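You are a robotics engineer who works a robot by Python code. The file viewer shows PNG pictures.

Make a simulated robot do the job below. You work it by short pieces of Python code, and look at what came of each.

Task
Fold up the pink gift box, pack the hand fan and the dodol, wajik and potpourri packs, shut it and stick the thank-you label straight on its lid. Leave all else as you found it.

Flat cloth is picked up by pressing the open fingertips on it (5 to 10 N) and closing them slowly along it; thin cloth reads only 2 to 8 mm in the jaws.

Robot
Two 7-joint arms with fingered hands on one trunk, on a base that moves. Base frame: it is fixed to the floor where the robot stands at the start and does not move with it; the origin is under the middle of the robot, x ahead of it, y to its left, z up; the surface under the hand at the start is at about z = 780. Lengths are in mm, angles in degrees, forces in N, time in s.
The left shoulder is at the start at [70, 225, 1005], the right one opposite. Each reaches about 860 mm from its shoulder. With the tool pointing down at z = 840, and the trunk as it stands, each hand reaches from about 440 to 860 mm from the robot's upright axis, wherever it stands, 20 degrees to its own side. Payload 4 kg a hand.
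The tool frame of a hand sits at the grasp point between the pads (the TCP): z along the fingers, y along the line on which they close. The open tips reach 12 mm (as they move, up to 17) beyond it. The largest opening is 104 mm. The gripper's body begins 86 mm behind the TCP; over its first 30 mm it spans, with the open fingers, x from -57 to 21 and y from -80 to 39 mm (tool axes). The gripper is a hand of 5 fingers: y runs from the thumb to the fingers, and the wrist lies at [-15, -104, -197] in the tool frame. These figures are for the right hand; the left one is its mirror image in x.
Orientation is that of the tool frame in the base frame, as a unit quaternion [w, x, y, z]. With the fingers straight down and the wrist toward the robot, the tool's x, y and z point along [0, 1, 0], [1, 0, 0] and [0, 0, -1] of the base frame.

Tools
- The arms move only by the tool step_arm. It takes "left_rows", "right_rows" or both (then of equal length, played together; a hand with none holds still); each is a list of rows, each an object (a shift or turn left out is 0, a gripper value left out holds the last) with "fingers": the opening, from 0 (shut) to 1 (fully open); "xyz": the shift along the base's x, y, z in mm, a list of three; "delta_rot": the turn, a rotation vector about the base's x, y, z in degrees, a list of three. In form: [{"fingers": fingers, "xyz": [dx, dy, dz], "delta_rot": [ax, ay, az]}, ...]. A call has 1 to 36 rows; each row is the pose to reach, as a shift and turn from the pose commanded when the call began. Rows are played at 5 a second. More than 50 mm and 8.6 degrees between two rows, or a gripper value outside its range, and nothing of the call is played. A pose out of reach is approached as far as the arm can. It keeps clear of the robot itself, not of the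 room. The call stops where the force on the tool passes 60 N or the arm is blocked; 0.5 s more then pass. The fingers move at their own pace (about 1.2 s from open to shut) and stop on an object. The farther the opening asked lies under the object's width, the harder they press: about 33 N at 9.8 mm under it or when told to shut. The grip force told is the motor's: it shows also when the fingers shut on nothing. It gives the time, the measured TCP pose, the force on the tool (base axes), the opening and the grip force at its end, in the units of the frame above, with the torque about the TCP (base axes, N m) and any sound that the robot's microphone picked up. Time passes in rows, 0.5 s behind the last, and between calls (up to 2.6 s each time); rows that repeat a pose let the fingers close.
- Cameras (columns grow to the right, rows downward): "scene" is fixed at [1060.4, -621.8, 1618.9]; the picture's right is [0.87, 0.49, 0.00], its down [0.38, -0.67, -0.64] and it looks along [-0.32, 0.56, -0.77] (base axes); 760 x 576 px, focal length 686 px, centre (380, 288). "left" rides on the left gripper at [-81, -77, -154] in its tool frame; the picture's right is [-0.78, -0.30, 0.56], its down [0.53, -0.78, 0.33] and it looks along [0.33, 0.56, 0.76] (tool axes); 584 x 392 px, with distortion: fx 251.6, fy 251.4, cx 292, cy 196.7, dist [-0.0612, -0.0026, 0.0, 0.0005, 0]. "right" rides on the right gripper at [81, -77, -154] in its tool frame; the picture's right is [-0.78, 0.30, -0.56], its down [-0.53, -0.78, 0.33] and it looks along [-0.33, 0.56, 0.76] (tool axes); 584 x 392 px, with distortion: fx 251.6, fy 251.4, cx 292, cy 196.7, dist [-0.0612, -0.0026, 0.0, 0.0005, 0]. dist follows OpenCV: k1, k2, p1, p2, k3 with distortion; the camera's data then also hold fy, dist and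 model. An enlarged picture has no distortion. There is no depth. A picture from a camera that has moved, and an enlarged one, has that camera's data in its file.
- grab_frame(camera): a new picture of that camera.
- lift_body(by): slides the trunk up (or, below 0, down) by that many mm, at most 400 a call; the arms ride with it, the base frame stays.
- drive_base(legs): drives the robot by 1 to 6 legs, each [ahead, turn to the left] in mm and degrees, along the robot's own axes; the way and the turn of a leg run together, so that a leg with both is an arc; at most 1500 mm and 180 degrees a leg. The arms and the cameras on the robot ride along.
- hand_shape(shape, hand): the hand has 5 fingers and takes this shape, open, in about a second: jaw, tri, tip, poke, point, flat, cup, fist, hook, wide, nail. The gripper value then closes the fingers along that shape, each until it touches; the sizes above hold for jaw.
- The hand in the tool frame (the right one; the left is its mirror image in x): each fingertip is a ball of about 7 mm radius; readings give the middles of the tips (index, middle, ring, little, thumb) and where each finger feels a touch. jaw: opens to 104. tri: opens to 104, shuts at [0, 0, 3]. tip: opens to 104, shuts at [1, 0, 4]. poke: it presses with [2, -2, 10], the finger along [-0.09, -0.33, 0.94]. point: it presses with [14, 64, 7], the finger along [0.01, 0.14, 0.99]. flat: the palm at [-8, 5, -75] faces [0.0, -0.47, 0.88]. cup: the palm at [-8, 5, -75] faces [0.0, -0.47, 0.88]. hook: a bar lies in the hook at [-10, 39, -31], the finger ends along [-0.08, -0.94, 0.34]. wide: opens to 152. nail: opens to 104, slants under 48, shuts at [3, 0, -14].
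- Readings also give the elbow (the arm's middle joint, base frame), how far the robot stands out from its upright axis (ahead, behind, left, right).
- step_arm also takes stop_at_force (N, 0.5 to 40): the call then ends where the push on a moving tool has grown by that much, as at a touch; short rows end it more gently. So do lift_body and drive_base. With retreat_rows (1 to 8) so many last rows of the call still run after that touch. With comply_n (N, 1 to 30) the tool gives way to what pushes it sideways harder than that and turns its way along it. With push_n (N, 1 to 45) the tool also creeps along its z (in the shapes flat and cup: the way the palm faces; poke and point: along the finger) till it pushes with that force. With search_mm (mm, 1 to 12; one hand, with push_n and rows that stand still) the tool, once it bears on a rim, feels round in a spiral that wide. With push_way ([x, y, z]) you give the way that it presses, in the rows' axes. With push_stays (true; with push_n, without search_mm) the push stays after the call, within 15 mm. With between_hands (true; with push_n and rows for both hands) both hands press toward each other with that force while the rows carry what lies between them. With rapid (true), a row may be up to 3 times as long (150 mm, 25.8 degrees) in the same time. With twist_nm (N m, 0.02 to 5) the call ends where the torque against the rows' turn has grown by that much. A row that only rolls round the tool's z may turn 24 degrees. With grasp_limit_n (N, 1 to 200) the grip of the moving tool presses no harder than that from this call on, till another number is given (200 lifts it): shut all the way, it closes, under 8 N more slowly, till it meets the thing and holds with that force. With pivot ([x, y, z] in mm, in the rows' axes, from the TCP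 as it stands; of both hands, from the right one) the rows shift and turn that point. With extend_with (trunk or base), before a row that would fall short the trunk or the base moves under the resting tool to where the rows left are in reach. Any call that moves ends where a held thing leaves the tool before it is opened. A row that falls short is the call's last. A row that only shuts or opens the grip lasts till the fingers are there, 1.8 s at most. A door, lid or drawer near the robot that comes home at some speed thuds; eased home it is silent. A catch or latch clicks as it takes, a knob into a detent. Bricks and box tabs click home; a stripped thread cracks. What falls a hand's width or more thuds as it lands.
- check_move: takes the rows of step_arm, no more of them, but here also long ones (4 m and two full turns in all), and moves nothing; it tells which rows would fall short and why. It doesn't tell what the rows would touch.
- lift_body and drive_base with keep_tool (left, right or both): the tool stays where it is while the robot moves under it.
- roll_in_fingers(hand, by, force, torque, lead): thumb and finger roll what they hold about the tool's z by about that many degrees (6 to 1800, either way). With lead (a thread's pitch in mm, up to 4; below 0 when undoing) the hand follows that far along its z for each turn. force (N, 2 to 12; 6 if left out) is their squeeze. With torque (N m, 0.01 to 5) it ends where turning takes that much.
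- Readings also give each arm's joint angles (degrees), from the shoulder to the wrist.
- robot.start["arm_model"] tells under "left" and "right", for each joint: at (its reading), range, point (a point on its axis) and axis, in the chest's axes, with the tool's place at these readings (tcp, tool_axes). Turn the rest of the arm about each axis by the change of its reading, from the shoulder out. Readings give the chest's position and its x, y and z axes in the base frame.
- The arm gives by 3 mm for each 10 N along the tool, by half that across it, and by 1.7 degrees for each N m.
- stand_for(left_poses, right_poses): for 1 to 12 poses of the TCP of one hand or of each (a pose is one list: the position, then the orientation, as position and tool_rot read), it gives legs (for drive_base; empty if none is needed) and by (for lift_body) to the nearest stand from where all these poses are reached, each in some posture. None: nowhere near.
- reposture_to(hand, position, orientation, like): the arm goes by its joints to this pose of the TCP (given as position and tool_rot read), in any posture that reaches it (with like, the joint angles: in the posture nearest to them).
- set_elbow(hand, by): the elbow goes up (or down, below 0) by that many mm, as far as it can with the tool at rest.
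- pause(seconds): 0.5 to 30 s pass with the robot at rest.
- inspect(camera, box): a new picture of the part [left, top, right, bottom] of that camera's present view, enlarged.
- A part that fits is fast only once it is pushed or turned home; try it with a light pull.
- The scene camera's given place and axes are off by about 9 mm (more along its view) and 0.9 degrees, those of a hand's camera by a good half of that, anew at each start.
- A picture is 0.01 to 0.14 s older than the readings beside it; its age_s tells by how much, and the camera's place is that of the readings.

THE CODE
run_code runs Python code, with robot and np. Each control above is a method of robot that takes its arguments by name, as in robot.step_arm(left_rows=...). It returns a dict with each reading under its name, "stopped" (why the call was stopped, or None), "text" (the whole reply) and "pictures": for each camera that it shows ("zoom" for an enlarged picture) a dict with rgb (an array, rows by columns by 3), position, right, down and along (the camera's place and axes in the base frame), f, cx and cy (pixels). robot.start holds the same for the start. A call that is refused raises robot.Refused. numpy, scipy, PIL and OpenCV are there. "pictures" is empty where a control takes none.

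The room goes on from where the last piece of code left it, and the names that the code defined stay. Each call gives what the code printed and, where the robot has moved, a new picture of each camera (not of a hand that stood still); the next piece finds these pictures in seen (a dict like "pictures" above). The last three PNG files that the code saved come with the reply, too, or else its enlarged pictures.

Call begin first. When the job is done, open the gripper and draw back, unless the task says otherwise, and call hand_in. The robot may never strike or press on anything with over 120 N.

Request:
begin()

```text
The code runs in /workdir/runs/start0.
t: 0.0
left_position: [553.4, 203.5, 996.8]
left_tool_rot: [0.0, 0.707, 0.707, 0.001]
left_wrist_force: [-0.9, 0.2, -0.3]
left_moment: [-0.01, -0.01, 0.01]
left_grip_width: 103.6
left_gripper_force: 0.1
left_shape: jaw
left_fingertips: [[-5.5, 58.4, 3.6], [11.5, 58.2, 3.7], [28.2, 60.4, 0.5], [43.0, 56.6, -18.7], [-0.2, -59.3, 2.6]]
left_joint angles: [78.3, 34.3, -36.5, 104.5, 54.1, -115.2, 43.0]
left_elbow: [346.9, 398.6, 964.7]
right_position: [552.2, -232.6, 1032.3]
right_tool_rot: [0.0, 0.707, 0.707, 0.0]
right_wrist_force: [-0.1, -0.3, -0.4]
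right_moment: [0.01, 0.03, -0.04]
right_grip_width: 104.0
right_gripper_force: 0.2
right_shape: jaw
right_fingertips: [[6.5, 57.8, 3.0], [-11.1, 59.3, 3.9], [-27.3, 58.3, -0.7], [-43.1, 57.4, -18.6], [-0.2, -60.3, 1.7]]
right_joint angles: [84.6, 37.9, -37.5, 100.5, 59.3, -115.2, 40.2]
right_elbow: [338.7, -417.7, 993.6]
trunk travel left (down, up): [-500.0, 440.0]
robot x, y, heading: [1.1, -1.2, -0.1]
stands out: [630.0, 270.0, 481.0, 499.0]
chest position: [0.2, 0.7, 1005.1]
chest axes: [[1.0, 0.0, -0.0002], [0.0, 1.0, 0.0], [0.0002, 0.0, 1.0]]
at 0 s; pictures: scene, right, left
```

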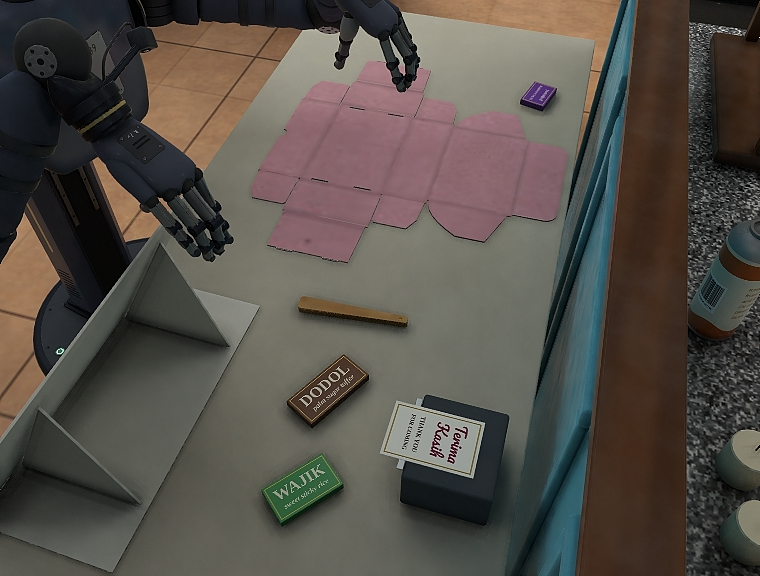

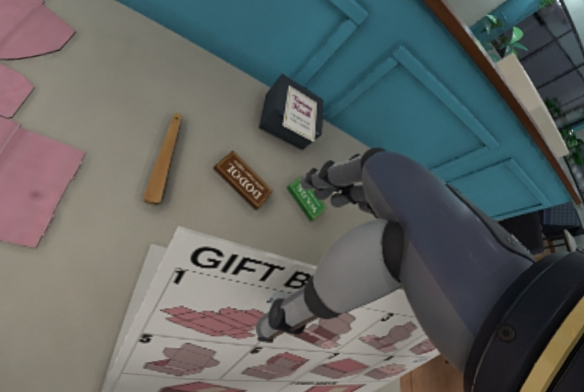

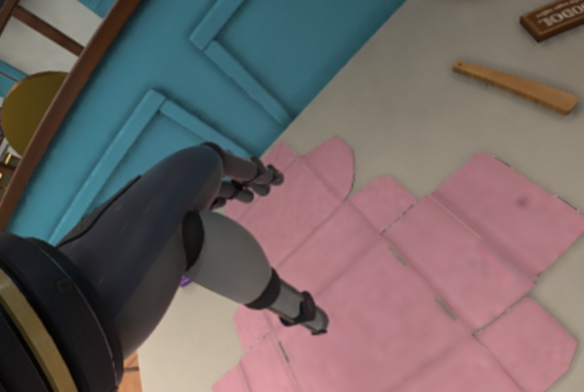

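```python
from PIL import Image
import cv2, json
print(robot.start.keys())
print(robot.start['arm_model'])
def save(p,name):
    Image.fromarray(p['rgb'].astype(np.uint8)).save(name)
r=robot.inspect(camera='scene',box=[230,40,590,290]); save(r['pictures']['zoom'],'a.png'); print({k:v for k,v in r['pictures']['zoom'].items() if k!='rgb'}, r['pictures']['zoom']['rgb'].shape)
r=robot.inspect(camera='right',box=[100,210,440,392]); save(r['pictures']['zoom'],'b.png')
r=robot.inspect(camera='scene',box=[240,270,540,550]); save(r['pictures']['zoom'],'c.png')
for k,p in robot.start['pictures'].items(): print(k,{a:b for a,b in p.items() if a!='rgb'})
```

```text
dict_keys(['stopped', 'text', 't', 'left_position', 'left_tool_rot', 'left_wrist_force', 'left_moment', 'left_grip_width', 'left_gripper_force', 'left_shape', 'left_fingertips', 'left_joint angles', 'left_elbow', 'right_position', 'right_tool_rot', 'right_wrist_force', 'right_moment', 'right_grip_width', 'right_gripper_force', 'right_shape', 'right_fingertips', 'right_joint angles', 'right_elbow', 'trunk travel left (down, up)', 'robot x, y, heading', 'stands out', 'chest position', 'chest axes', 'pictures', 'arm_model'])
{'left': {'at': [78.32, 34.29, -36.53, 104.48, 54.07, -115.17, 42.98], 'range': [[-66.0, 170.0], [-23.0, 147.0], [-147.0, 147.0], [2.0, 144.0], [-164.0, 164.0], [-115.0, 115.0], [-172.0, 172.0]], 'point': [[69.8, 155.0, 0.1], [69.8, 225.0, 0.1], [149.9, 280.8, -16.5], [346.7, 401.1, -40.7], [391.9, 348.3, 32.9], [449.4, 218.2, 188.5], [482.5, 218.2, 144.6]], 'axis': [[0.0, -1.0, 0.0], [0.2022, 0.0, 0.9793], [-0.8092, -0.5633, 0.1671], [0.3229, -0.6639, -0.6745], [-0.2729, 0.6171, -0.7381], [-0.5443, -0.7316, -0.4104], [-0.6019, -0.0001, 0.7986]], 'slides': [False, False, False, False, False, False, False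], 'tcp': [553.8, 203.2, -8.7], 'tool_axes': [[-0.0002, 1.0, 0.0001], [1.0, 0.0002, 0.0001], [0.0001, 0.0001, -1.0]]}, 'right': {'at': [84.55, 37.92, -37.47, 100.54, 59.27, -115.16, 40.2], 'range': [[-66.0, 170.0], [-23.0, 147.0], [-147.0, 147.0], [2.0, 144.0], [-164.0, 164.0], [-115.0, 115.0], [-172.0, 172.0]], 'point': [[69.8, -155.0, 0.1], [69.8, -225.0, 0.1], [147.6, -285.8, -7.3], [337.9, -418.2, -9.5], [384.4, -370.6, 66.8], [446.8, -247.5, 226.1], [479.9, -247.5, 182.1]], 'axis': [[0.0, -1.0, 0.0], [-0.0947, 0.0, -0.9955], [0.7853, -0.6146, -0.0747], [-0.428, -0.6261, 0.6518], [0.2962, 0.5842, 0.7557], [0.5153, -0.7639, 0.3885], [0.6019, -0.0001, -0.7985]], 'slides': [False, False, False, False, False, False, False], 'tcp': [551.3, -232.5, 28.8], 'tool_axes': [[0.0002, 1.0, 0.0], [1.0, -0.0002, 0.0002], [0.0002, 0.0, -1.0]]}}
{'position': array([1060.4, -621.8, 1618.9]), 'right': array([0.87  , 0.4931, 0.    ]), 'down': array([ 0.3777, -0.6663, -0.643 ]), 'along': array([-0.317 ,  0.5594, -0.7659]), 'f': 1449.0, 'cx': 316.7, 'cy': 547.7, 'age_s': 0.089} (576, 760, 3)
scene {'position': array([1060.4, -621.8, 1618.9]), 'right': array([0.87  , 0.4931, 0.    ]), 'down': array([ 0.3777, -0.6663, -0.643 ]), 'along': array([-0.317 ,  0.5594, -0.7659]), 'f': 686.4, 'cx': 380.0, 'cy': 288.0, 'age_s': 0.089}
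right {'position': array([ 474.1, -150.6, 1188.3]), 'right': array([ 0.2968, -0.7757,  0.5569]), 'down': array([-0.777 , -0.5353, -0.3314]), 'along': array([ 0.5552, -0.3344, -0.7616]), 'f': 251.6, 'cx': 292.0, 'cy': 196.7, 'fy': 251.4, 'dist': array([-0.0612, -0.0026,  0.    ,  0.0005,  0.    ]), 'model': 'radial', 'age_s': 0.041}
left {'position': array([ 476.5,  121. , 1150. ]), 'right': array([-0.2959, -0.7767, -0.556 ]), 'down': array([-0.7765,  0.5346, -0.3336]), 'along': array([ 0.5563,  0.333 , -0.7613]), 'f': 251.6, 'cx': 292.0, 'cy': 196.7, 'fy': 251.4, 'dist': array([-0.0612, -0.0026,  0.    ,  0.0005,  0.    ]), 'model': 'radial', 'age_s': 0.044}
at 0 s; pictures: a.png, b.png, c.png
```

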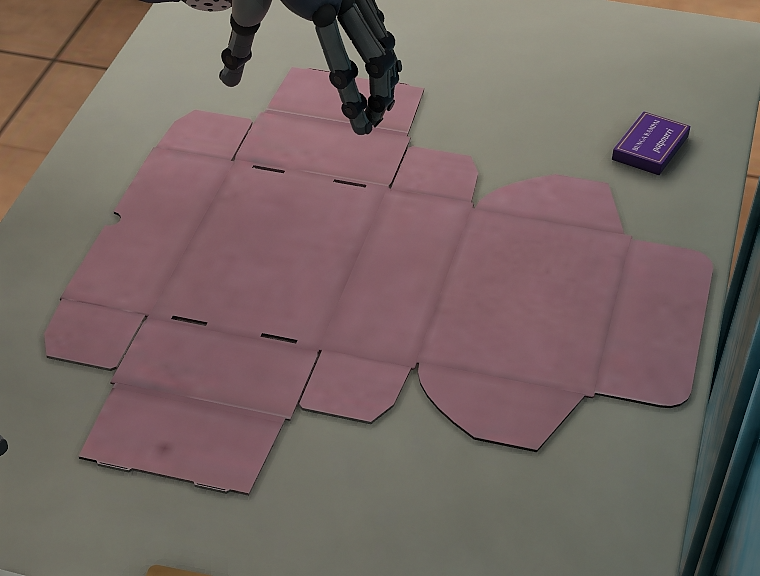

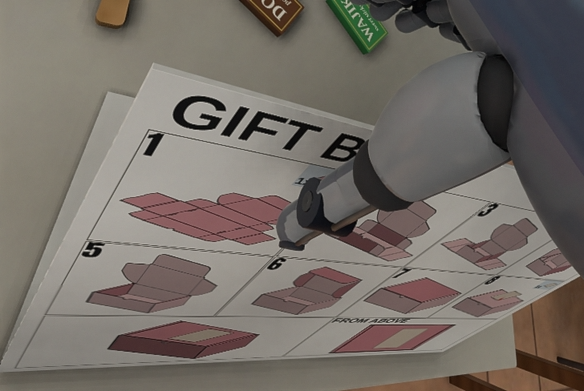

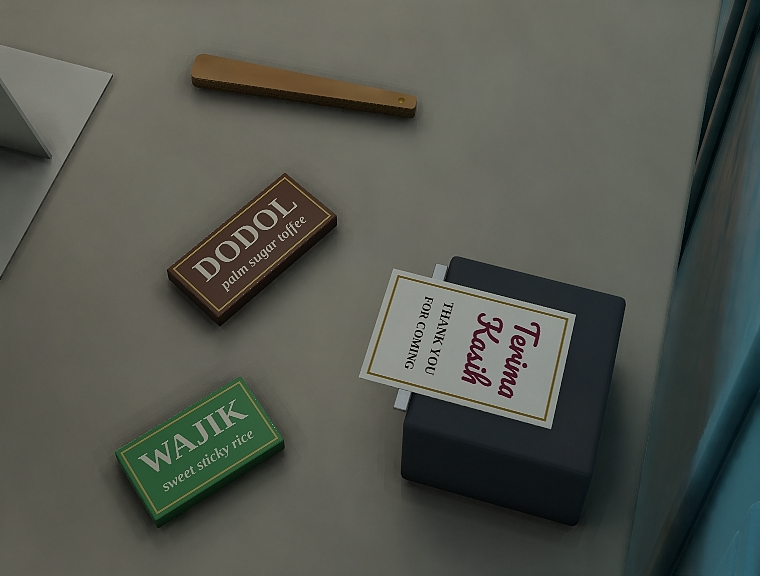

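```python
from scipy.spatial.transform import Rotation as Rot
import numpy as np
np.set_printoptions(precision=1,suppress=True,linewidth=150)
def proj(p,X):
    X=np.asarray(X,float); d=X-p['position']
    x=d@p['right']; y=d@p['down']; z=d@p['along']
    x=x/z; y=y/z
    if 'dist' in p and p.get('dist') is not None:
        k1,k2,p1,p2,k3=p['dist']; r2=x*x+y*y
        r2c=np.minimum(r2,3.0)
        s=1+k1*r2c+k2*r2c*r2c+k3*r2c**3
        xd=x*s+2*p1*x*y+p2*(r2+2*x*x); yd=y*s+p1*(r2+2*y*y)+2*p2*x*y
        x,y=xd,yd
    u=p['cx']+p['f']*x; v=p['cy']+p.get('fy',p['f'])*y
    u=np.where(z>0,u,-1e4)
    return np.stack([u,v],-1)
def ray(p,u,v):
    x=(u-p['cx'])/p['f']; y=(v-p['cy'])/p.get('fy',p['f'])
    if 'dist' in p and p.get('dist') is not None:
        K=np.eye(3)
        o=cv2.undistortPointsIter(np.array([[[x,y]]],float),K,np.array(p['dist'],float),None,None,(3,50,1e-9))
        x,y=o[0,0]
    d=p['right']*x+p['down']*y+p['along']
    return d/np.linalg.norm(d)
def onz(p,u,v,z=780):
    d=ray(p,u,v); t=(z-p['position'][2])/d[2]; return p['position']+t*d
def ortho(p,x0,x1,y0,y1,z=780,s=2.0,grid=50,name=None):
    # up = +x, left = +y
    xs=np.arange(x1,x0,-1/s); ys=np.arange(y1,y0,-1/s)
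    X,Y=np.meshgrid(xs,ys,indexing='ij')
    P=np.stack([X,Y,np.full_like(X,z)],-1)
    uv=proj(p,P).astype(np.float32)
    im=cv2.remap(p['rgb'].astype(np.uint8),uv[...,0]-0.5*0,uv[...,1]-0.5*0,cv2.INTER_CUBIC)
    im=np.ascontiguousarray(im)
    if grid:
        for x in np.arange(np.ceil(x0/grid)*grid,x1,grid):
            r=int(round((x1-x)*s)); cv2.line(im,(0,r),(12,r),(255,255,0),1); cv2.putText(im,str(int(x)),(14,r+4),0,0.4,(255,255,0),1)
            for y in np.arange(np.ceil(y0/grid)*grid,y1,grid):
                c=int(round((y1-y)*s)); cv2.drawMarker(im,(c,r),(255,255,0),cv2.MARKER_CROSS,5,1)
        for y in np.arange(np.ceil(y0/grid)*grid,y1,grid):
            c=int(round((y1-y)*s)); cv2.line(im,(c,0),(c,12),(255,255,0),1); cv2.putText(im,str(int(y)),(c-12,24),0,0.4,(255,255,0),1)
    if name: Image.fromarray(im).save(name)
    return im
def zoom(cam,box,name=None):
    r=robot.inspect(camera=cam,box=[int(b) for b in box]); p=r['pictures']['zoom']
    if name: save(p,name)
    return p
S0=robot.start['pictures']['scene']
ortho(S0,250,950,-650,550,s=1.0,name='a.png')
Z0=zoom('scene',[230,40,590,290])
ortho(Z0,300,850,-120,480,s=1.8,name='b.png');
for nm,uv in dict(cardtop=(160,228),cardbase1=(259,305),cardbase2=(111,571),tabedge=(205,165),tabfar=(595,40),tabfar2=(510,575)).items(): print(nm,onz(S0,*uv))
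```

```text
cardtop [317.  -78.5 780. ]
cardbase1 [ 565.7 -132.5  780. ]
cardbase2 [ 651.8 -547.4  780. ]
tabedge [278.5  91.3 780. ]
tabfar [775.9 879.  780. ]
tabfar2 [1065.  -318.4  780. ]
at 0 s; pictures: a.png, b.png
```

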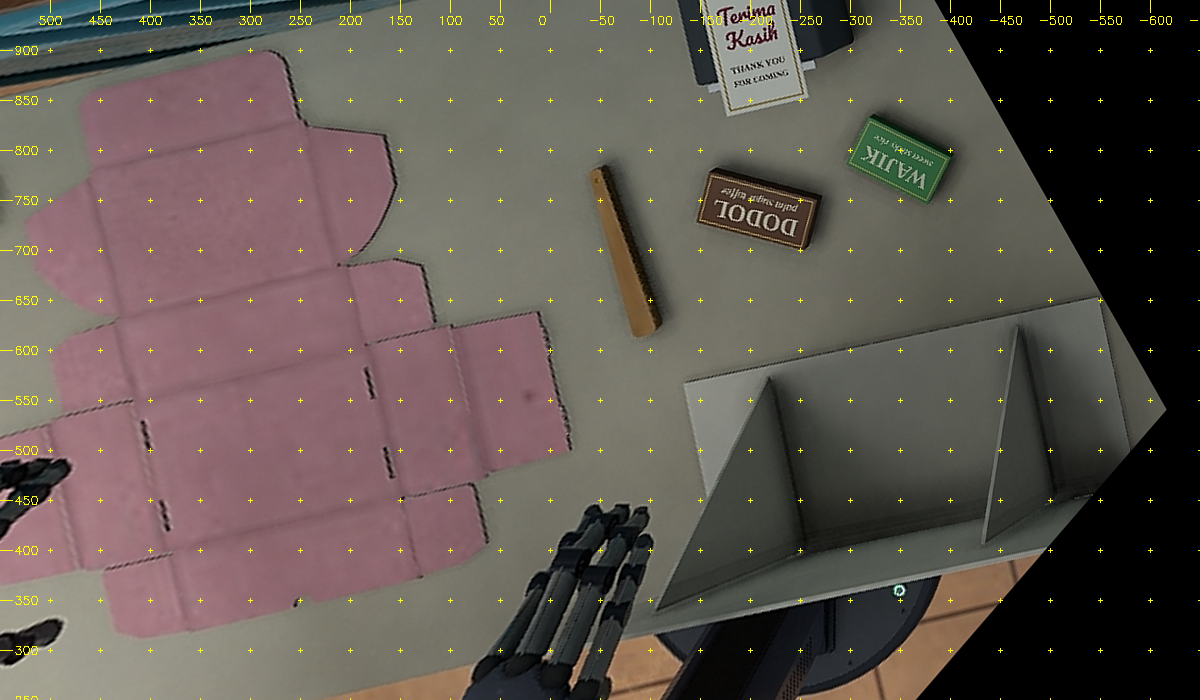

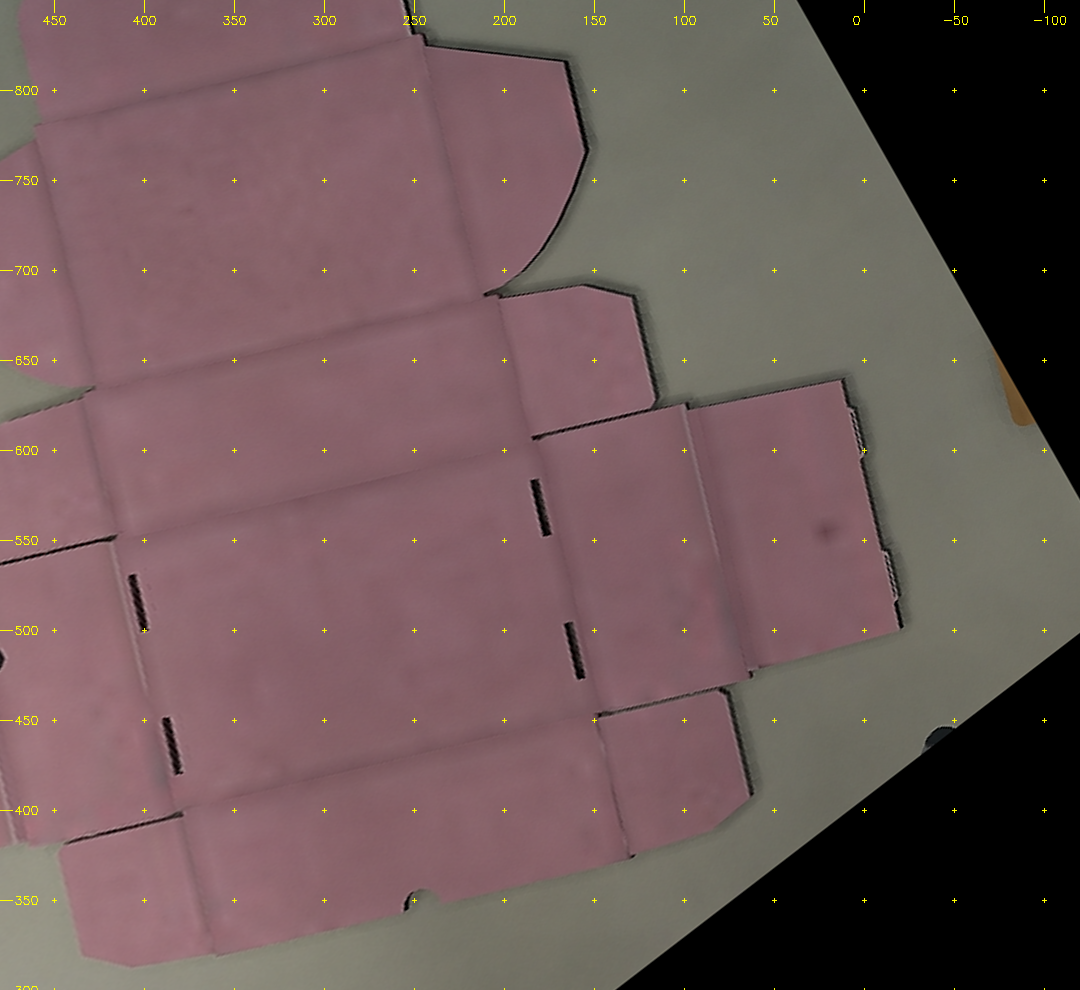

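```python
ST=dict(robot.start)
def upd(r):
    global ST,LAST
    LAST=r
    for k,v in r.items():
        if k not in('pictures',): ST[k]=v
    return r
def q2R(q): return Rot.from_quat([q[1],q[2],q[3],q[0]])
def R2q(R): q=R.as_quat(); return [float(q[3]),float(q[0]),float(q[1]),float(q[2])]
def pos(h): return np.array(ST[h+'_position'],float)
def rot(h): return q2R(ST[h+'_tool_rot'])
RD=Rot.from_matrix(np.array([[0,1,0],[1,0,0],[0,0,-1]],float).T)
def Rx(a): return Rot.from_euler('x',a,degrees=True)
def Ry(a): return Rot.from_euler('y',a,degrees=True)
def Rz(a): return Rot.from_euler('z',a,degrees=True)
def show(r=None):
    r=r or LAST
    if r.get('stopped'): print('STOPPED:',r['stopped'])
    for h in('left','right'):
        R=rot(h).as_matrix()
        print(h[0],'p',pos(h),'z',np.round(R[:,2],2).tolist(),'y',np.round(R[:,1],2).tolist(),'F',ST[h+'_wrist_force'],'w',ST[h+'_grip_width'],'g',ST[h+'_gripper_force'],'j',np.round(ST[h+'_joint angles']).astype(int).tolist())
def mkrows(h,wps,step=30,astep=6,n=None):
    # wps: list of (pos or None, Rot or None, fingers or None)
    p0,R0=pos(h),rot(h); p,R=p0,R0; rows=[]
    for i,w in enumerate(wps):
        w=list(w)+[None]*(3-len(w))
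        p1=p if w[0] is None else np.array(w[0],float); R1=R if w[1] is None else w[1]
        rv=(R1*R.inv()).as_rotvec()
        k=max(1,int(np.ceil(np.linalg.norm(p1-p)/step-1e-6)),int(np.ceil(np.degrees(np.linalg.norm(rv))/astep-1e-6)))
        if n is not None: k=n[i]
        for j in range(1,k+1):
            pj=p+(p1-p)*j/k; Rj=Rot.from_rotvec(rv*j/k)*R
            row={'xyz':[float(a) for a in pj-p0],'delta_rot':[float(a) for a in np.degrees((Rj*R0.inv()).as_rotvec())]}
            if w[2] is not None: row['fingers']=float(w[2])
            rows.append(row)
        p,R=p1,R1
    return rows
def chk(h,wps,**k):
    r=robot.check_move(**{h+'_rows':mkrows(h,wps,step=k.get('step',60),astep=k.get('astep',15))}); print(r['text'])
r=robot.check_move(right_rows=mkrows('right',[([400,-330,1080],None)]))
print(r)
```

```text
{'stopped': None, 'text': 'every row is in reach\nright fingertips at the last pose, as now bent (base frame): [[457.0, -324.0, 1078.0], [458.0, -341.0, 1077.0], [458.0, -358.0, 1081.0], [456.0, -373.0, 1100.0], [339.0, -330.0, 1079.0]]', 'every row is in reach': '', 'right fingertips at the last pose, as now bent (base frame)': [[457.0, -324.0, 1078.0], [458.0, -341.0, 1077.0], [458.0, -358.0, 1081.0], [456.0, -373.0, 1100.0], [339.0, -330.0, 1079.0]], 'pictures': {}}
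at 0 s; pictures: scene
```

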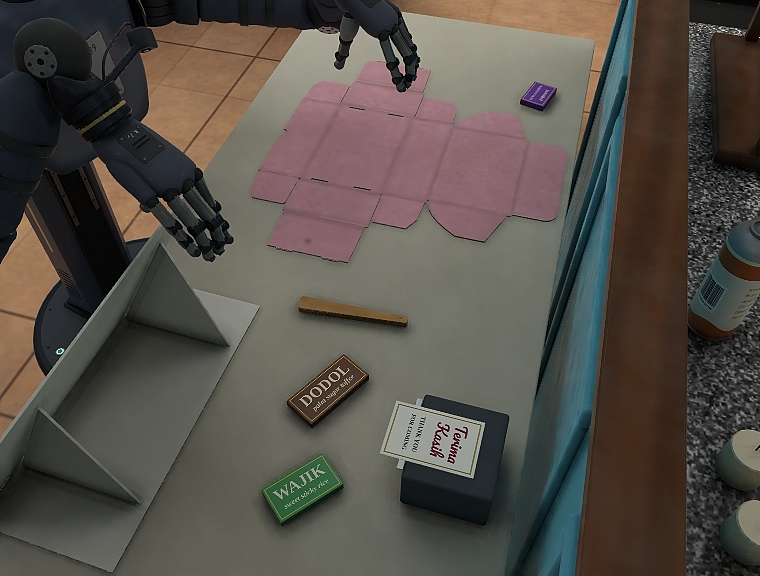

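```python
def tri(*obs):
    A=np.zeros((3,3)); b=np.zeros(3); L=[]
    for p,u,v in obs:
        d=ray(p,u,v); M=np.eye(3)-np.outer(d,d); A+=M; b+=M@p['position']; L.append((M,p['position']))
    X=np.linalg.solve(A,b)
    return X,[round(float(np.linalg.norm(M@(X-o))),1) for M,o in L]
R0=robot.start['pictures']['right']; L0=robot.start['pictures']['left']
print(tri((S0,161,228),(R0,179,227)))
print('fan hole',tri((S0,402,319.5),(R0,177,118),(L0,459,66)))
print('flap corner',tri((S0,349,262),(R0,84,150),(L0,479,151)))
print('flap corner',tri((S0,267,246),(R0,36,247)))
print('label',tri((S0,380,453),(R0,310,139)),tri((S0,396,401),(R0,283,126)))
```

```text
(array([ 518. , -185.8,  991.6]), [31.1, 31.1])
fan hole (array([770.5, -61.4, 787.3]), [10.2, 4.5, 6.5])
flap corner (array([634.6,   6. , 780.1]), [10.4, 5.4, 6.3])
flap corner (array([494.4, -25.5, 772.3]), [8.4, 8.4])
label (array([ 870.9, -289.5,  850.1]), [1.2, 1.2]) (array([ 852. , -222. ,  852.3]), [5.8, 5.8])
at 0 s; pictures: none, as the robot has not moved
```

```python
def move(left=None,right=None,step=30,astep=6,hold=0,quiet=False,**kw):
    rows={}
    if left is not None and isinstance(left,tuple): left=[left]
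    if right is not None and isinstance(right,tuple): right=[right]
    if left is not None and right is not None:
        assert len(left)==len(right)
        n=[]
        for i in range(len(left)):
            a=len(mkrows('left',left[:i+1],step,astep))-(len(mkrows('left',left[:i],step,astep)) if i else 0)
            b=len(mkrows('right',right[:i+1],step,astep))-(len(mkrows('right',right[:i],step,astep)) if i else 0)
            n.append(max(a,b))
        rows['left_rows']=mkrows('left',left,n=n); rows['right_rows']=mkrows('right',right,n=n)
    elif left is not None: rows['left_rows']=mkrows('left',left,step,astep)
    else: rows['right_rows']=mkrows('right',right,step,astep)
    for k in rows: rows[k]=rows[k]+[dict(rows[k][-1])]*hold
    r=upd(robot.step_arm(**rows,**kw))
    if not quiet: show()
    return r
move(right=[([552,-232,1120],None),([330,-330,1120],None)])
print(LAST['text'])
```

```text
l p [553.5 203.3 996.8] z [0.0, 0.0, -1.0] y [1.0, -0.0, 0.0] F [0.1, 0.4, -0.4] w 103.6 g 0.0 j [78, 34, -37, 104, 54, -115, 43]
r p [ 329.4 -329.  1120.8] z [0.0, 0.0, -1.0] y [1.0, 0.0, 0.0] F [0.8, -0.5, -0.5] w 104.0 g 0.1 j [132, 73, -64, 117, 106, -116, 48]
t: 2.9
left_position: [553.5, 203.3, 996.8]
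left_tool_rot: [0.0, 0.707, 0.707, 0.001]
left_wrist_force: [0.1, 0.4, -0.4]
left_moment: [0.02, 0.01, 0.03]
left_grip_width: 103.6
left_gripper_force: 0.0
left_shape: jaw
left_fingertips: [[-5.5, 58.4, 3.6], [11.5, 58.2, 3.7], [28.2, 60.4, 0.5], [43.0, 56.6, -18.7], [-0.2, -59.3, 2.6]]
left_joint angles: [78.4, 34.3, -36.6, 104.4, 54.1, -115.1, 43.0]
left_elbow: [346.9, 398.6, 964.7]
right_position: [329.4, -329.0, 1120.8]
right_tool_rot: [0.0, 0.707, 0.707, 0.0]
right_wrist_force: [0.8, -0.5, -0.5]
right_moment: [-0.01, -0.03, 0.04]
right_grip_width: 104.0
right_gripper_force: 0.1
right_shape: jaw
right_fingertips: [[6.5, 57.8, 3.0], [-11.1, 59.3, 3.9], [-27.3, 58.3, -0.7], [-43.1, 57.4, -18.6], [-0.2, -60.3, 1.7]]
right_joint angles: [131.5, 73.3, -64.4, 116.9, 105.8, -115.7, 47.6]
right_elbow: [148.2, -536.3, 1086.5]
right joints allow a turn about the tool's z of: [30.0, -100.0]
trunk travel left (down, up): [-500.0, 440.0]
robot x, y, heading: [1.1, -1.2, -0.1]
stands out: [630.0, 270.0, 481.0, 609.0]
chest position: [0.2, 0.6, 1004.6]
chest axes: [[1.0, 0.0, -0.0002], [0.0, 1.0, 0.0001], [0.0002, -0.0001, 1.0]]
at 3 s; pictures: scene, right
```

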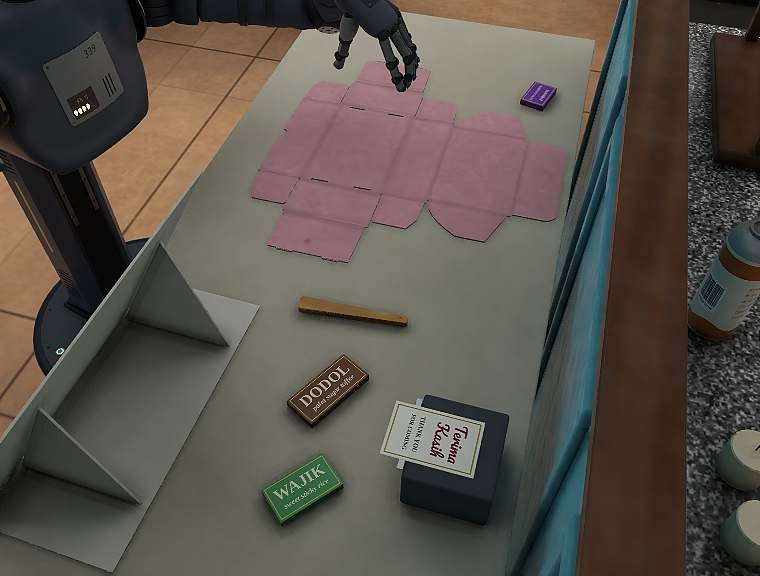

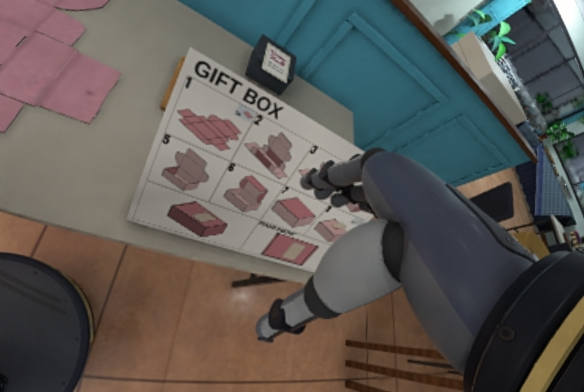

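```python
print(tri((seen['scene'],199,173),(R0,179,227),(seen['right'],191,48)))
move(right=[([330,-480,1120],None)])
P1=zoom('right',[60,10,360,290],'a.png')
```

```text
(array([ 523.2, -153.5, 1041.2]), [6.5, 5.1, 2.0])
l p [553.4 203.4 996.8] z [0.0, 0.0, -1.0] y [1.0, -0.0, 0.0] F [-0.8, 0.3, 0.4] w 103.6 g 0.1 j [78, 34, -37, 104, 54, -115, 43]
r p [ 330.7 -482.5 1119.8] z [-0.0, 0.0, -1.0] y [1.0, 0.0, -0.0] F [0.0, 0.0, 0.9] w 104.0 g 0.0 j [157, 86, -94, 100, 97, -115, 16]
at 5 s; pictures: scene, right, a.png
```

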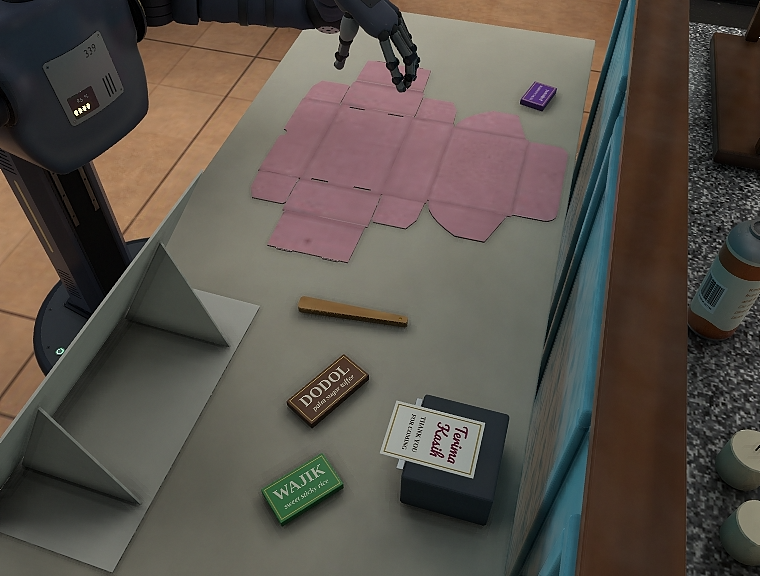

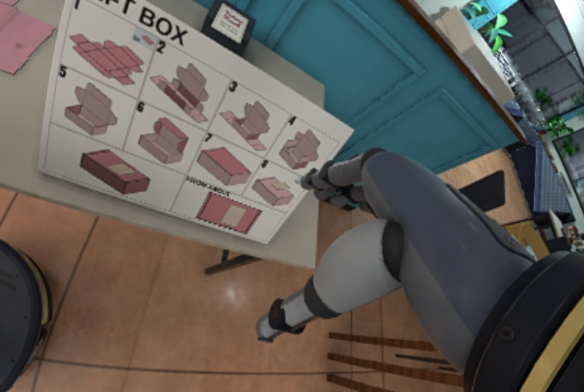

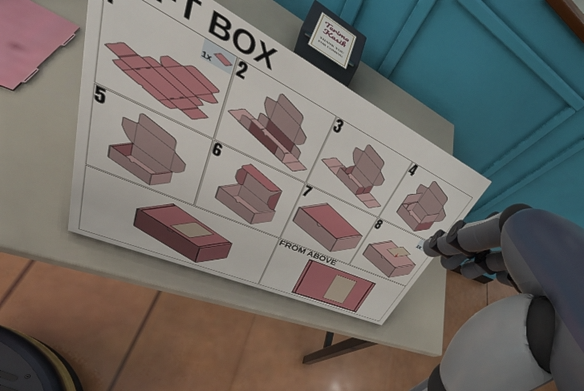

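```python
Rc=seen['right']
TL=np.array([523.2,-153.5,1041.2])
BL=onz(Rc,39,173,783); BR=onz(Rc,267,243,783)
print(BL,BR)
ex=(BR-BL)/np.linalg.norm(BR-BL); W=np.linalg.norm(BR-BL)
ey=TL-BL; ey-=ex*(ey@ex); H=np.linalg.norm(ey); ey/=H; print(W,H,ex,ey)
def mosaic(cam,P,boxes):
    out=np.zeros(P.shape[:2]+(3,),np.uint8); best=np.full(P.shape[:2],-1e9)
    for b in boxes:
        p=zoom(cam,b); uv=proj(p,P).astype(np.float32)
        h,w=p['rgb'].shape[:2]
        m=np.minimum(np.minimum(uv[...,0],w-1-uv[...,0]),np.minimum(uv[...,1],h-1-uv[...,1]))
        im=cv2.remap(p['rgb'].astype(np.uint8),uv[...,0],uv[...,1],cv2.INTER_CUBIC)
        k=(m>best)&(m>0); out[k]=im[k]; best[k]=m[k]
    return out
s=3.4
A,B=np.meshgrid(np.arange(-5,W+5,1/s),np.arange(H+5,-5,-1/s))
P=BL+A[...,None]*ex+B[...,None]*ey
boxes=[[x,y,x+110,y+74] for x in (30,115,200,270) for y in (0,58,116,174)]
im=mosaic('right',P,boxes); Image.fromarray(im).save('a.png'); print(im.shape)
```

```text
[ 368.3 -191.   783. ] [ 468.2 -599.8  783. ]
420.7979585079286 303.4278581810599 [ 0.2 -1.   0. ] [0.5 0.1 0.9]
(1066, 1465, 3)
at 5 s; pictures: a.png
```

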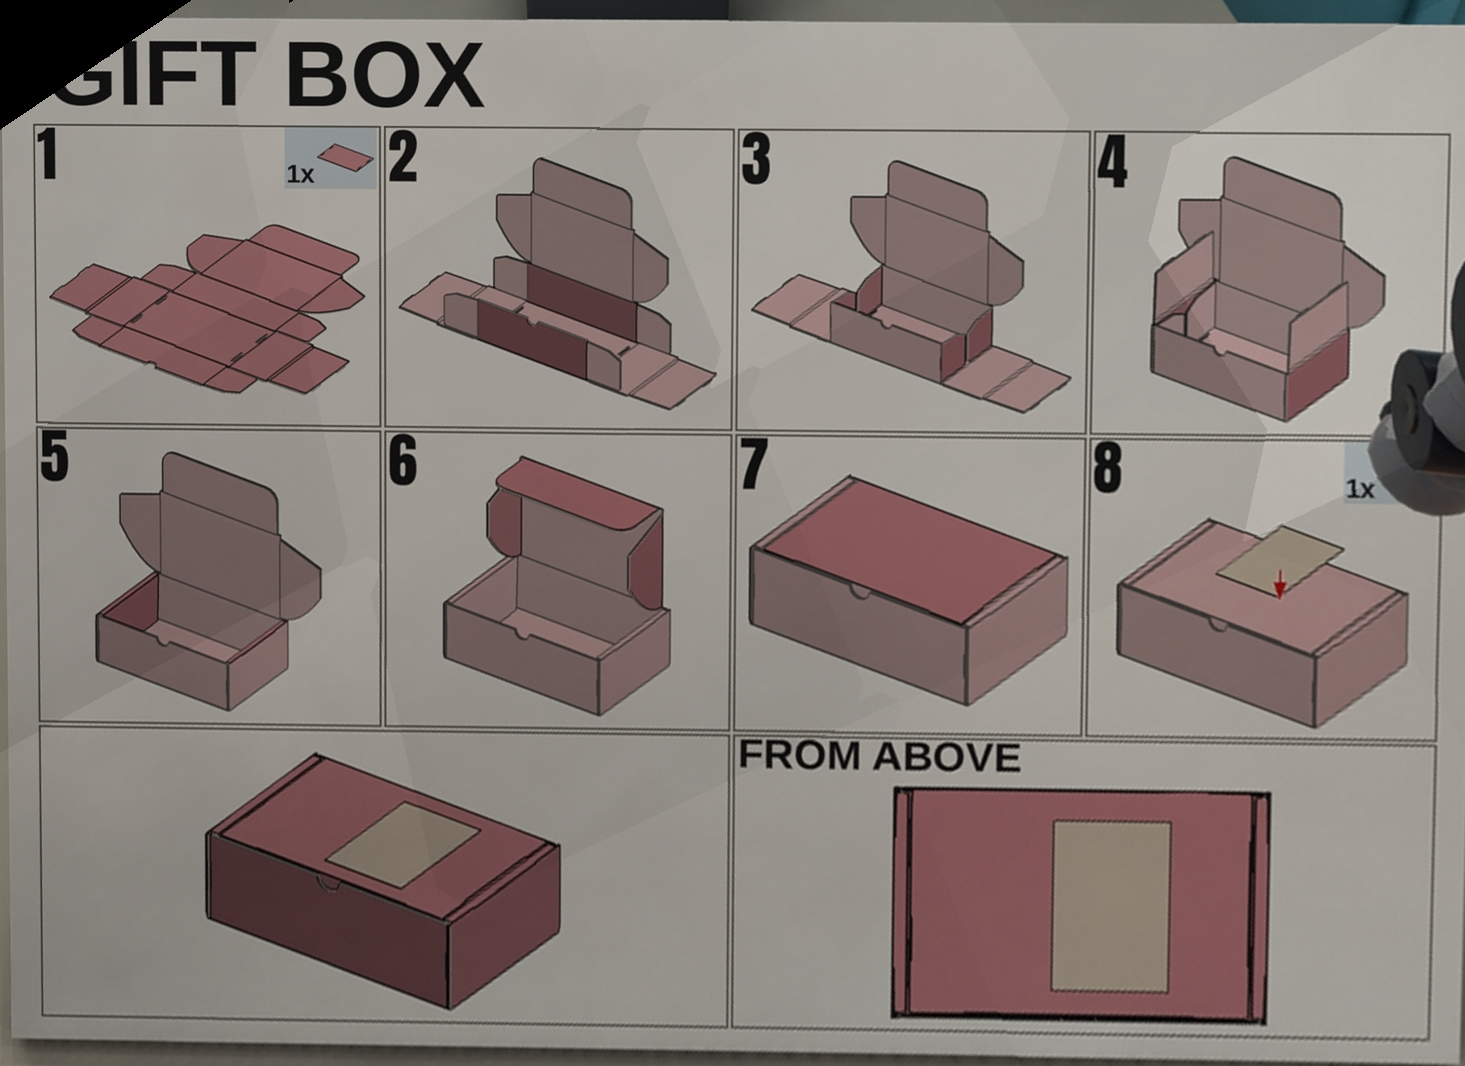

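```python
import time
p=zoom('left',[400,130,584,300],'a.png')
p=zoom('scene',[250,170,390,275],'b.png')
p=zoom('scene',[400,100,590,250],'c.png')
```

```text
at 5 s; pictures: a.png, b.png, c.png
```

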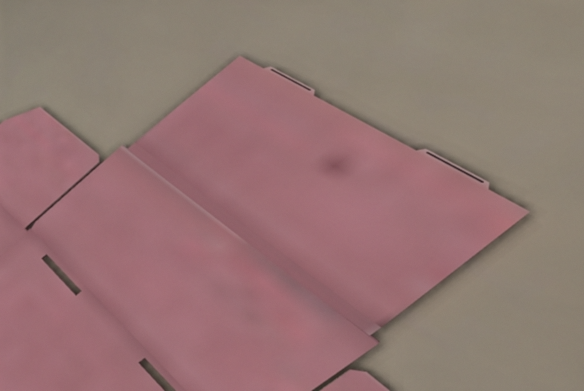

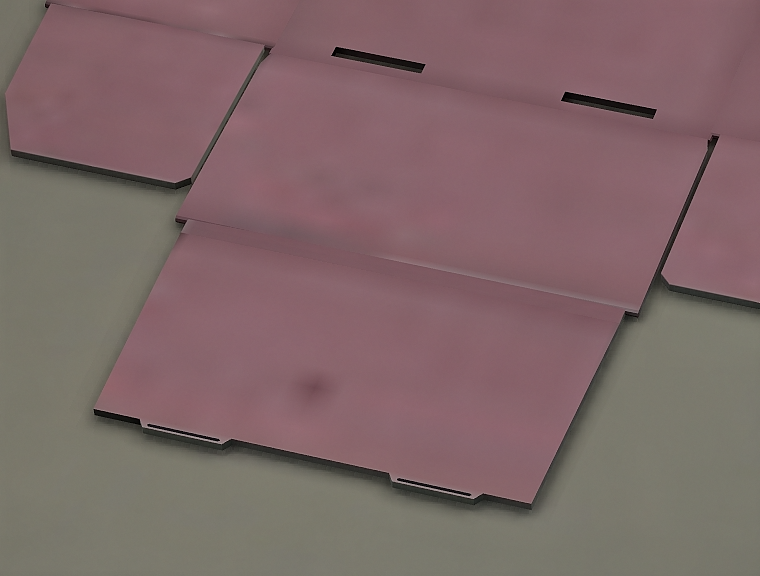

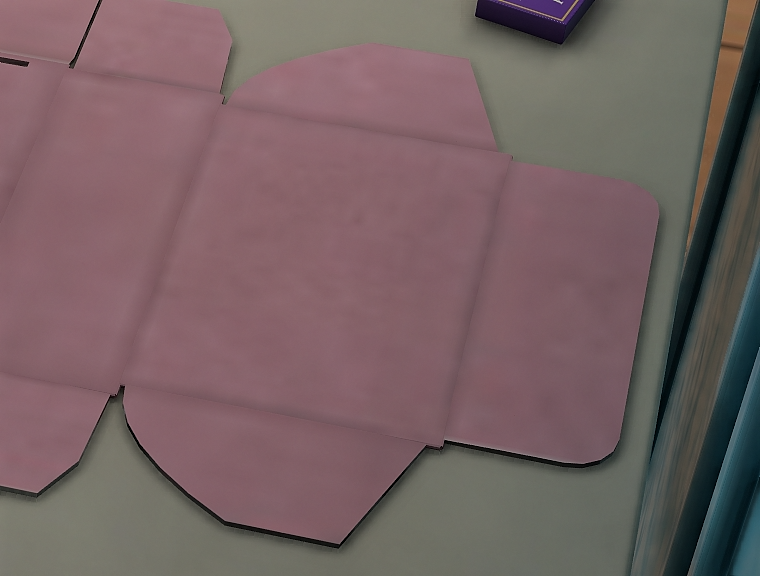

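```python
move(right=[([330,-330,1120],None),([450,-200,1130],None)])
ortho(L0,300,850,-120,480,s=1.6,name='a.png');
```

```text
l p [553.5 203.5 996.7] z [0.0, 0.0, -1.0] y [1.0, -0.0, 0.0] F [0.3, 0.5, -0.1] w 103.6 g 0.1 j [78, 34, -37, 104, 54, -115, 43]
r p [ 449.1 -195.7 1131.4] z [0.0, 0.0, -1.0] y [1.0, 0.0, 0.0] F [0.9, -0.1, 0.3] w 104.0 g 0.0 j [143, 48, -95, 104, 102, -94, 56]
at 8 s; pictures: scene, right, a.png
```

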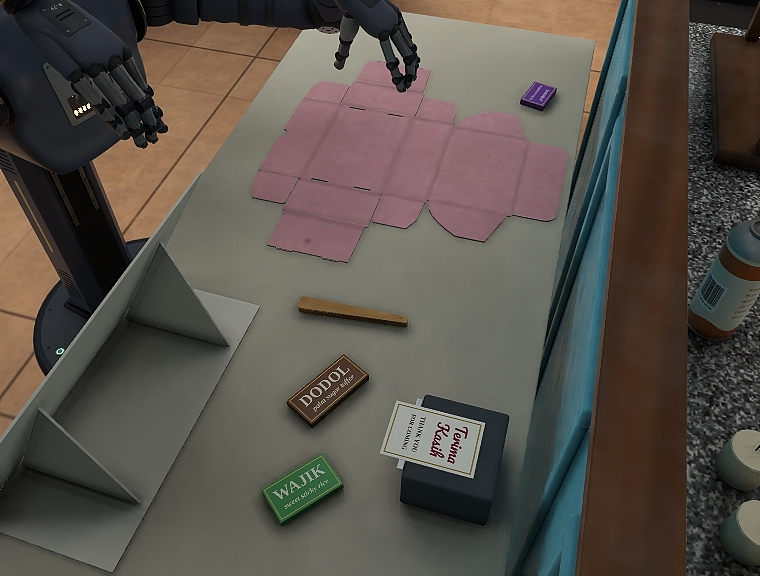

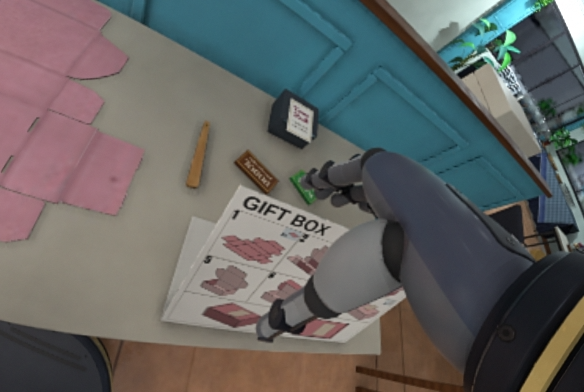

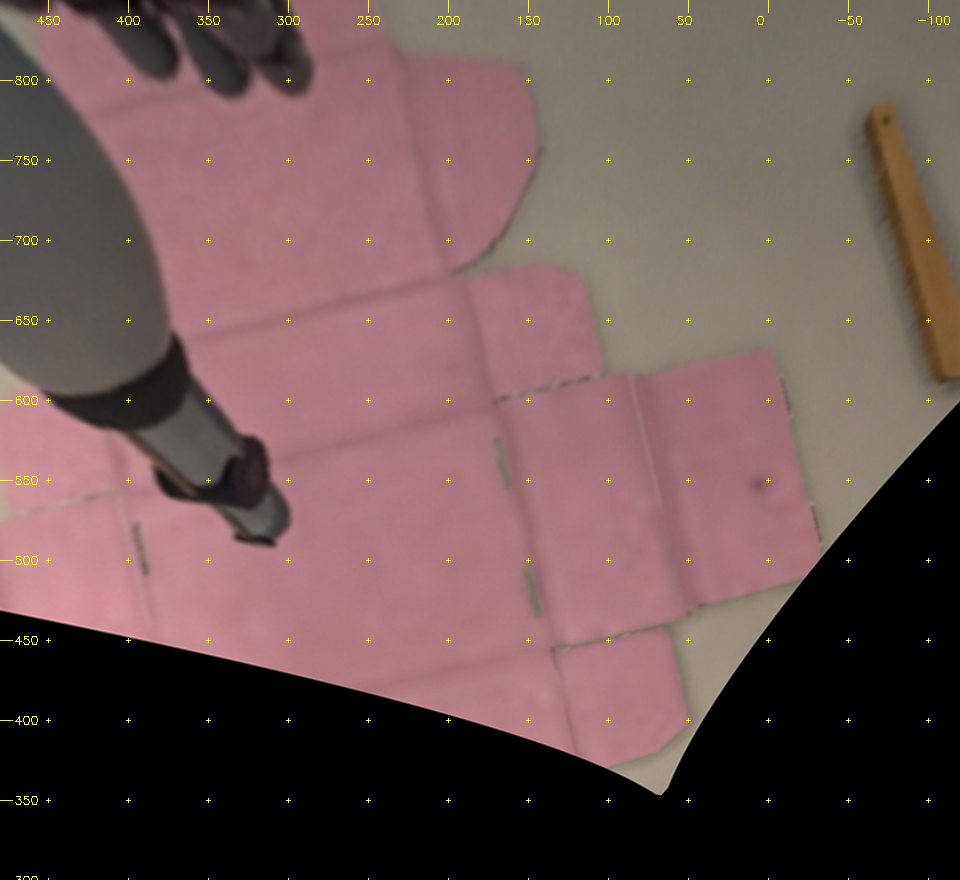

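```python
upd(robot.lift_body(by=130)); show()
print(ST['left_elbow'],ST['right_elbow'])
r=upd(robot.drive_base(legs=[[0,-17],[-320,0],[0,30]])); print(r['text'])
```

```text
l p [ 553.5  202.6 1124.9] z [0.0, 0.0, -1.0] y [1.0, -0.0, 0.0] F [0.1, -0.5, 0.0] w 103.6 g 0.1 j [78, 34, -36, 105, 54, -115, 43]
r p [ 448.8 -196.6 1260. ] z [-0.0, 0.0, -1.0] y [1.0, 0.0, -0.0] F [0.2, 0.0, 0.4] w 104.0 g 0.1 j [143, 48, -95, 105, 102, -94, 56]
[347.4, 403.7, 1093.9] [212.5, -459.1, 1322.2]
t: 15.1
left_position: [189.0, 414.4, 1126.0]
left_tool_rot: [-0.001, 0.622, 0.783, 0.0]
left_wrist_force: [-0.1, -0.5, -0.7]
left_moment: [0.01, -0.04, -0.02]
left_grip_width: 103.6
left_gripper_force: 0.0
left_shape: jaw
left_fingertips: [[-5.5, 58.4, 3.6], [11.5, 58.2, 3.7], [28.2, 60.4, 0.5], [43.0, 56.6, -18.7], [-0.2, -59.3, 2.6]]
left_joint angles: [78.1, 34.2, -36.3, 104.5, 53.9, -115.2, 42.9]
left_elbow: [-57.8, 561.0, 1094.3]
right_position: [178.1, 0.5, 1259.6]
right_tool_rot: [-0.001, 0.622, 0.783, 0.0]
right_wrist_force: [0.0, 0.1, 0.3]
right_moment: [0.0, 0.01, 0.01]
right_grip_width: 104.0
right_gripper_force: 0.0
right_shape: jaw
right_fingertips: [[6.5, 57.8, 3.0], [-11.1, 59.3, 3.9], [-27.3, 58.3, -0.7], [-43.1, 57.4, -18.6], [-0.2, -60.3, 1.7]]
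right_joint angles: [143.4, 48.2, -94.8, 104.7, 102.4, -94.4, 56.5]
right_elbow: [2.8, -306.2, 1323.1]
trunk travel left (down, up): [-630.0, 310.0]
robot x, y, heading: [-303.7, 90.7, 12.8]
stands out: [630.0, 270.0, 480.0, 528.0]
chest position: [-303.7, 91.0, 1135.7]
chest axes: [[0.9743, 0.2251, -0.0002], [-0.2251, 0.9743, 0.0008], [0.0004, -0.0008, 1.0]]
at 15 s; pictures: scene, right, left
```

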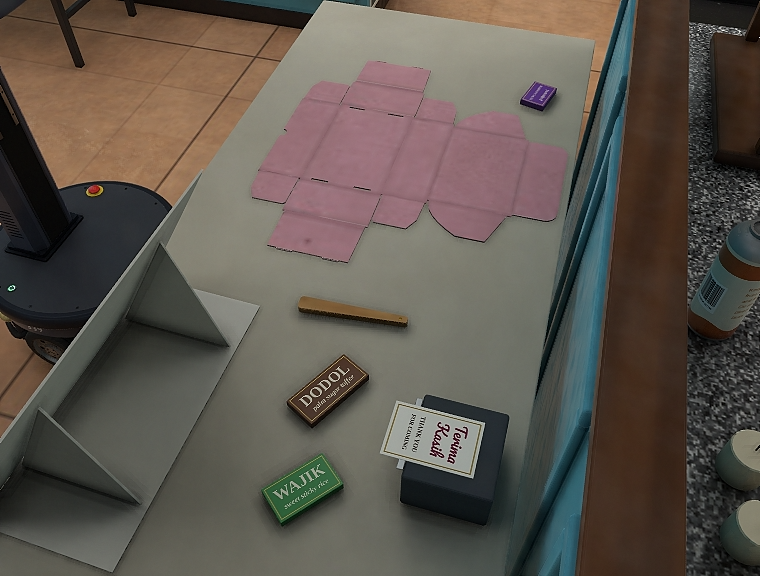

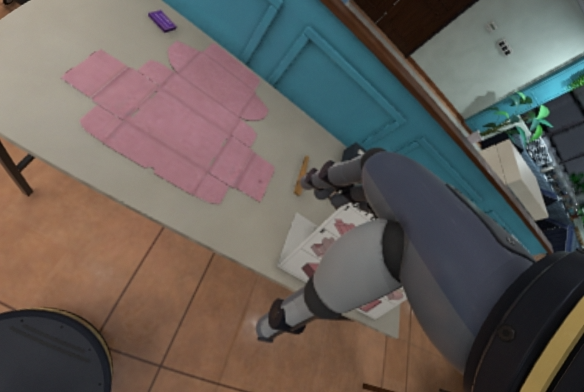

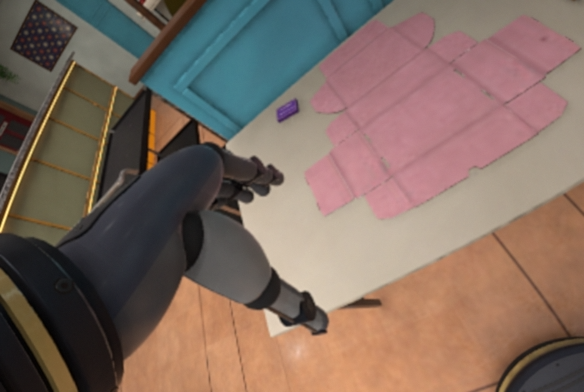

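```python
def pinkmask(p):
    im=cv2.GaussianBlur(p['rgb'].astype(np.float32),(0,0),0.8)
    R,G,B=im[...,0],im[...,1],im[...,2]
    return (R-G)+0.7*(B-G)
t0=time.time()
Zs=zoom('scene',[240,50,580,275]); print(time.time()-t0)
m=pinkmask(Zs); print(m[300,300],m[500,600],m[20,700])
mask=(m>18).astype(np.uint8)
cs,_=cv2.findContours(mask,cv2.RETR_EXTERNAL,cv2.CHAIN_APPROX_NONE)
c=max(cs,key=cv2.contourArea); ap=cv2.approxPolyDP(c,1.6,True)[:,0]
im=cv2.resize(Zs['rgb'].astype(np.uint8),None,fx=2,fy=2)
TH=13.0; C0=np.array([495.,270,0])
for i,(u,v) in enumerate(ap):
    X=onz(Zs,u,v,783); w=Rz(-TH).apply(X-np.array([502.5,282,0]))
    cv2.circle(im,(int(2*u),int(2*v)),3,(255,255,0),1); cv2.putText(im,str(i),(int(2*u)+4,int(2*v)),0,0.5,(255,255,255),1)
    print(i,w[:2],end='; ')
Image.fromarray(im).save('a.png')
```

```text
1.8578441143035889
46.469208 -9.552824 -9.308391
0 [-152.9 -167.6]; 1 [-141.6 -191.7]; 2 [-138.7 -194.5]; 3 [ -83.9 -194. ]; 4 [ -77.1 -189.6]; 5 [ -75.6 -208.3]; 6 [ -70.9 -211.7]; 7 [ -67.5 -295.4]; 8 [ -53.6 -295.6]; 9 [ -50.3 -297.9]; 10 [ -19.4 -295.1]; 11 [  27.2 -295. ]; 12 [  30.4 -297.2]; 13 [  73.2 -294.9]; 14 [  75.6 -214.3]; 15 [  77.3 -207. ]; 16 [  80.3 -206.1]; 17 [  81.1 -187.6]; 18 [  86.7 -192.8]; 19 [ 144.2 -191.7]; 20 [ 156.9 -167.4]; 21 [ 159.5 -124.1]; 22 [ 163.4 -113.3]; 23 [ 165.2 -114. ]; 24 [ 170.9 -133.9]; 25 [ 180.  -147.7]; 26 [ 210.2 -174.3]; 27 [ 227.4 -184.8]; 28 [ 274.5 -185.1]; 29 [ 279.6 -183.6]; 30 [ 305.4 -112.8]; 31 [ 312.4 -111.9]; 32 [ 313.7 -105.7]; 33 [ 365.9 -105.3]; 34 [ 378.  -102.8]; 35 [382.9 -99.1]; 36 [387.4 -91.9]; 37 [389.  -79.8]; 38 [388.   76.1]; 39 [386.5  89.5]; 40 [381.3  97.7]; 41 [367.8 103.6]; 42 [314.6 102. ]; 43 [309.5 107.7]; 44 [305.1 107.8]; 45 [276.5 181.9]; 46 [229.  181.9]; 47 [219.7 177.6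]; 48 [181.7 147.5]; 49 [170.4 131.9]; 50 [162.9 108.4]; 51 [157.8 118.9]; 52 [154.1 164.4]; 53 [141.7 186.4]; 54 [ 89.4 187.2]; 55 [ 78.3 182.2]; 56 [ 78.3 197.1]; 57 [ 73.3 205.6]; 58 [ 69.3 287.9]; 59 [ 39.3 291.6]; 60 [-19.2 287. ]; 61 [-41.9 291.4]; 62 [-71.2 286.3]; 63 [-72.2 208.6]; 64 [-74.2 199.3]; 65 [-77.8 198.2]; 66 [-78.6 179.1]; 67 [-84.7 185.8]; 68 [-142.4  184.3]; 69 [-154.8  159.9]; 70 [-159.1  110.1]; 71 [-159.1   12.7]; 72 [-157.8    7.1]; 73 [-150.1    1.9]; 74 [-148.    -3.4]; 75 [-149.6  -11.2]; 76 [-159.   -18.4]; 77 [-158.2 -115.9];
at 15 s; pictures: a.png
```

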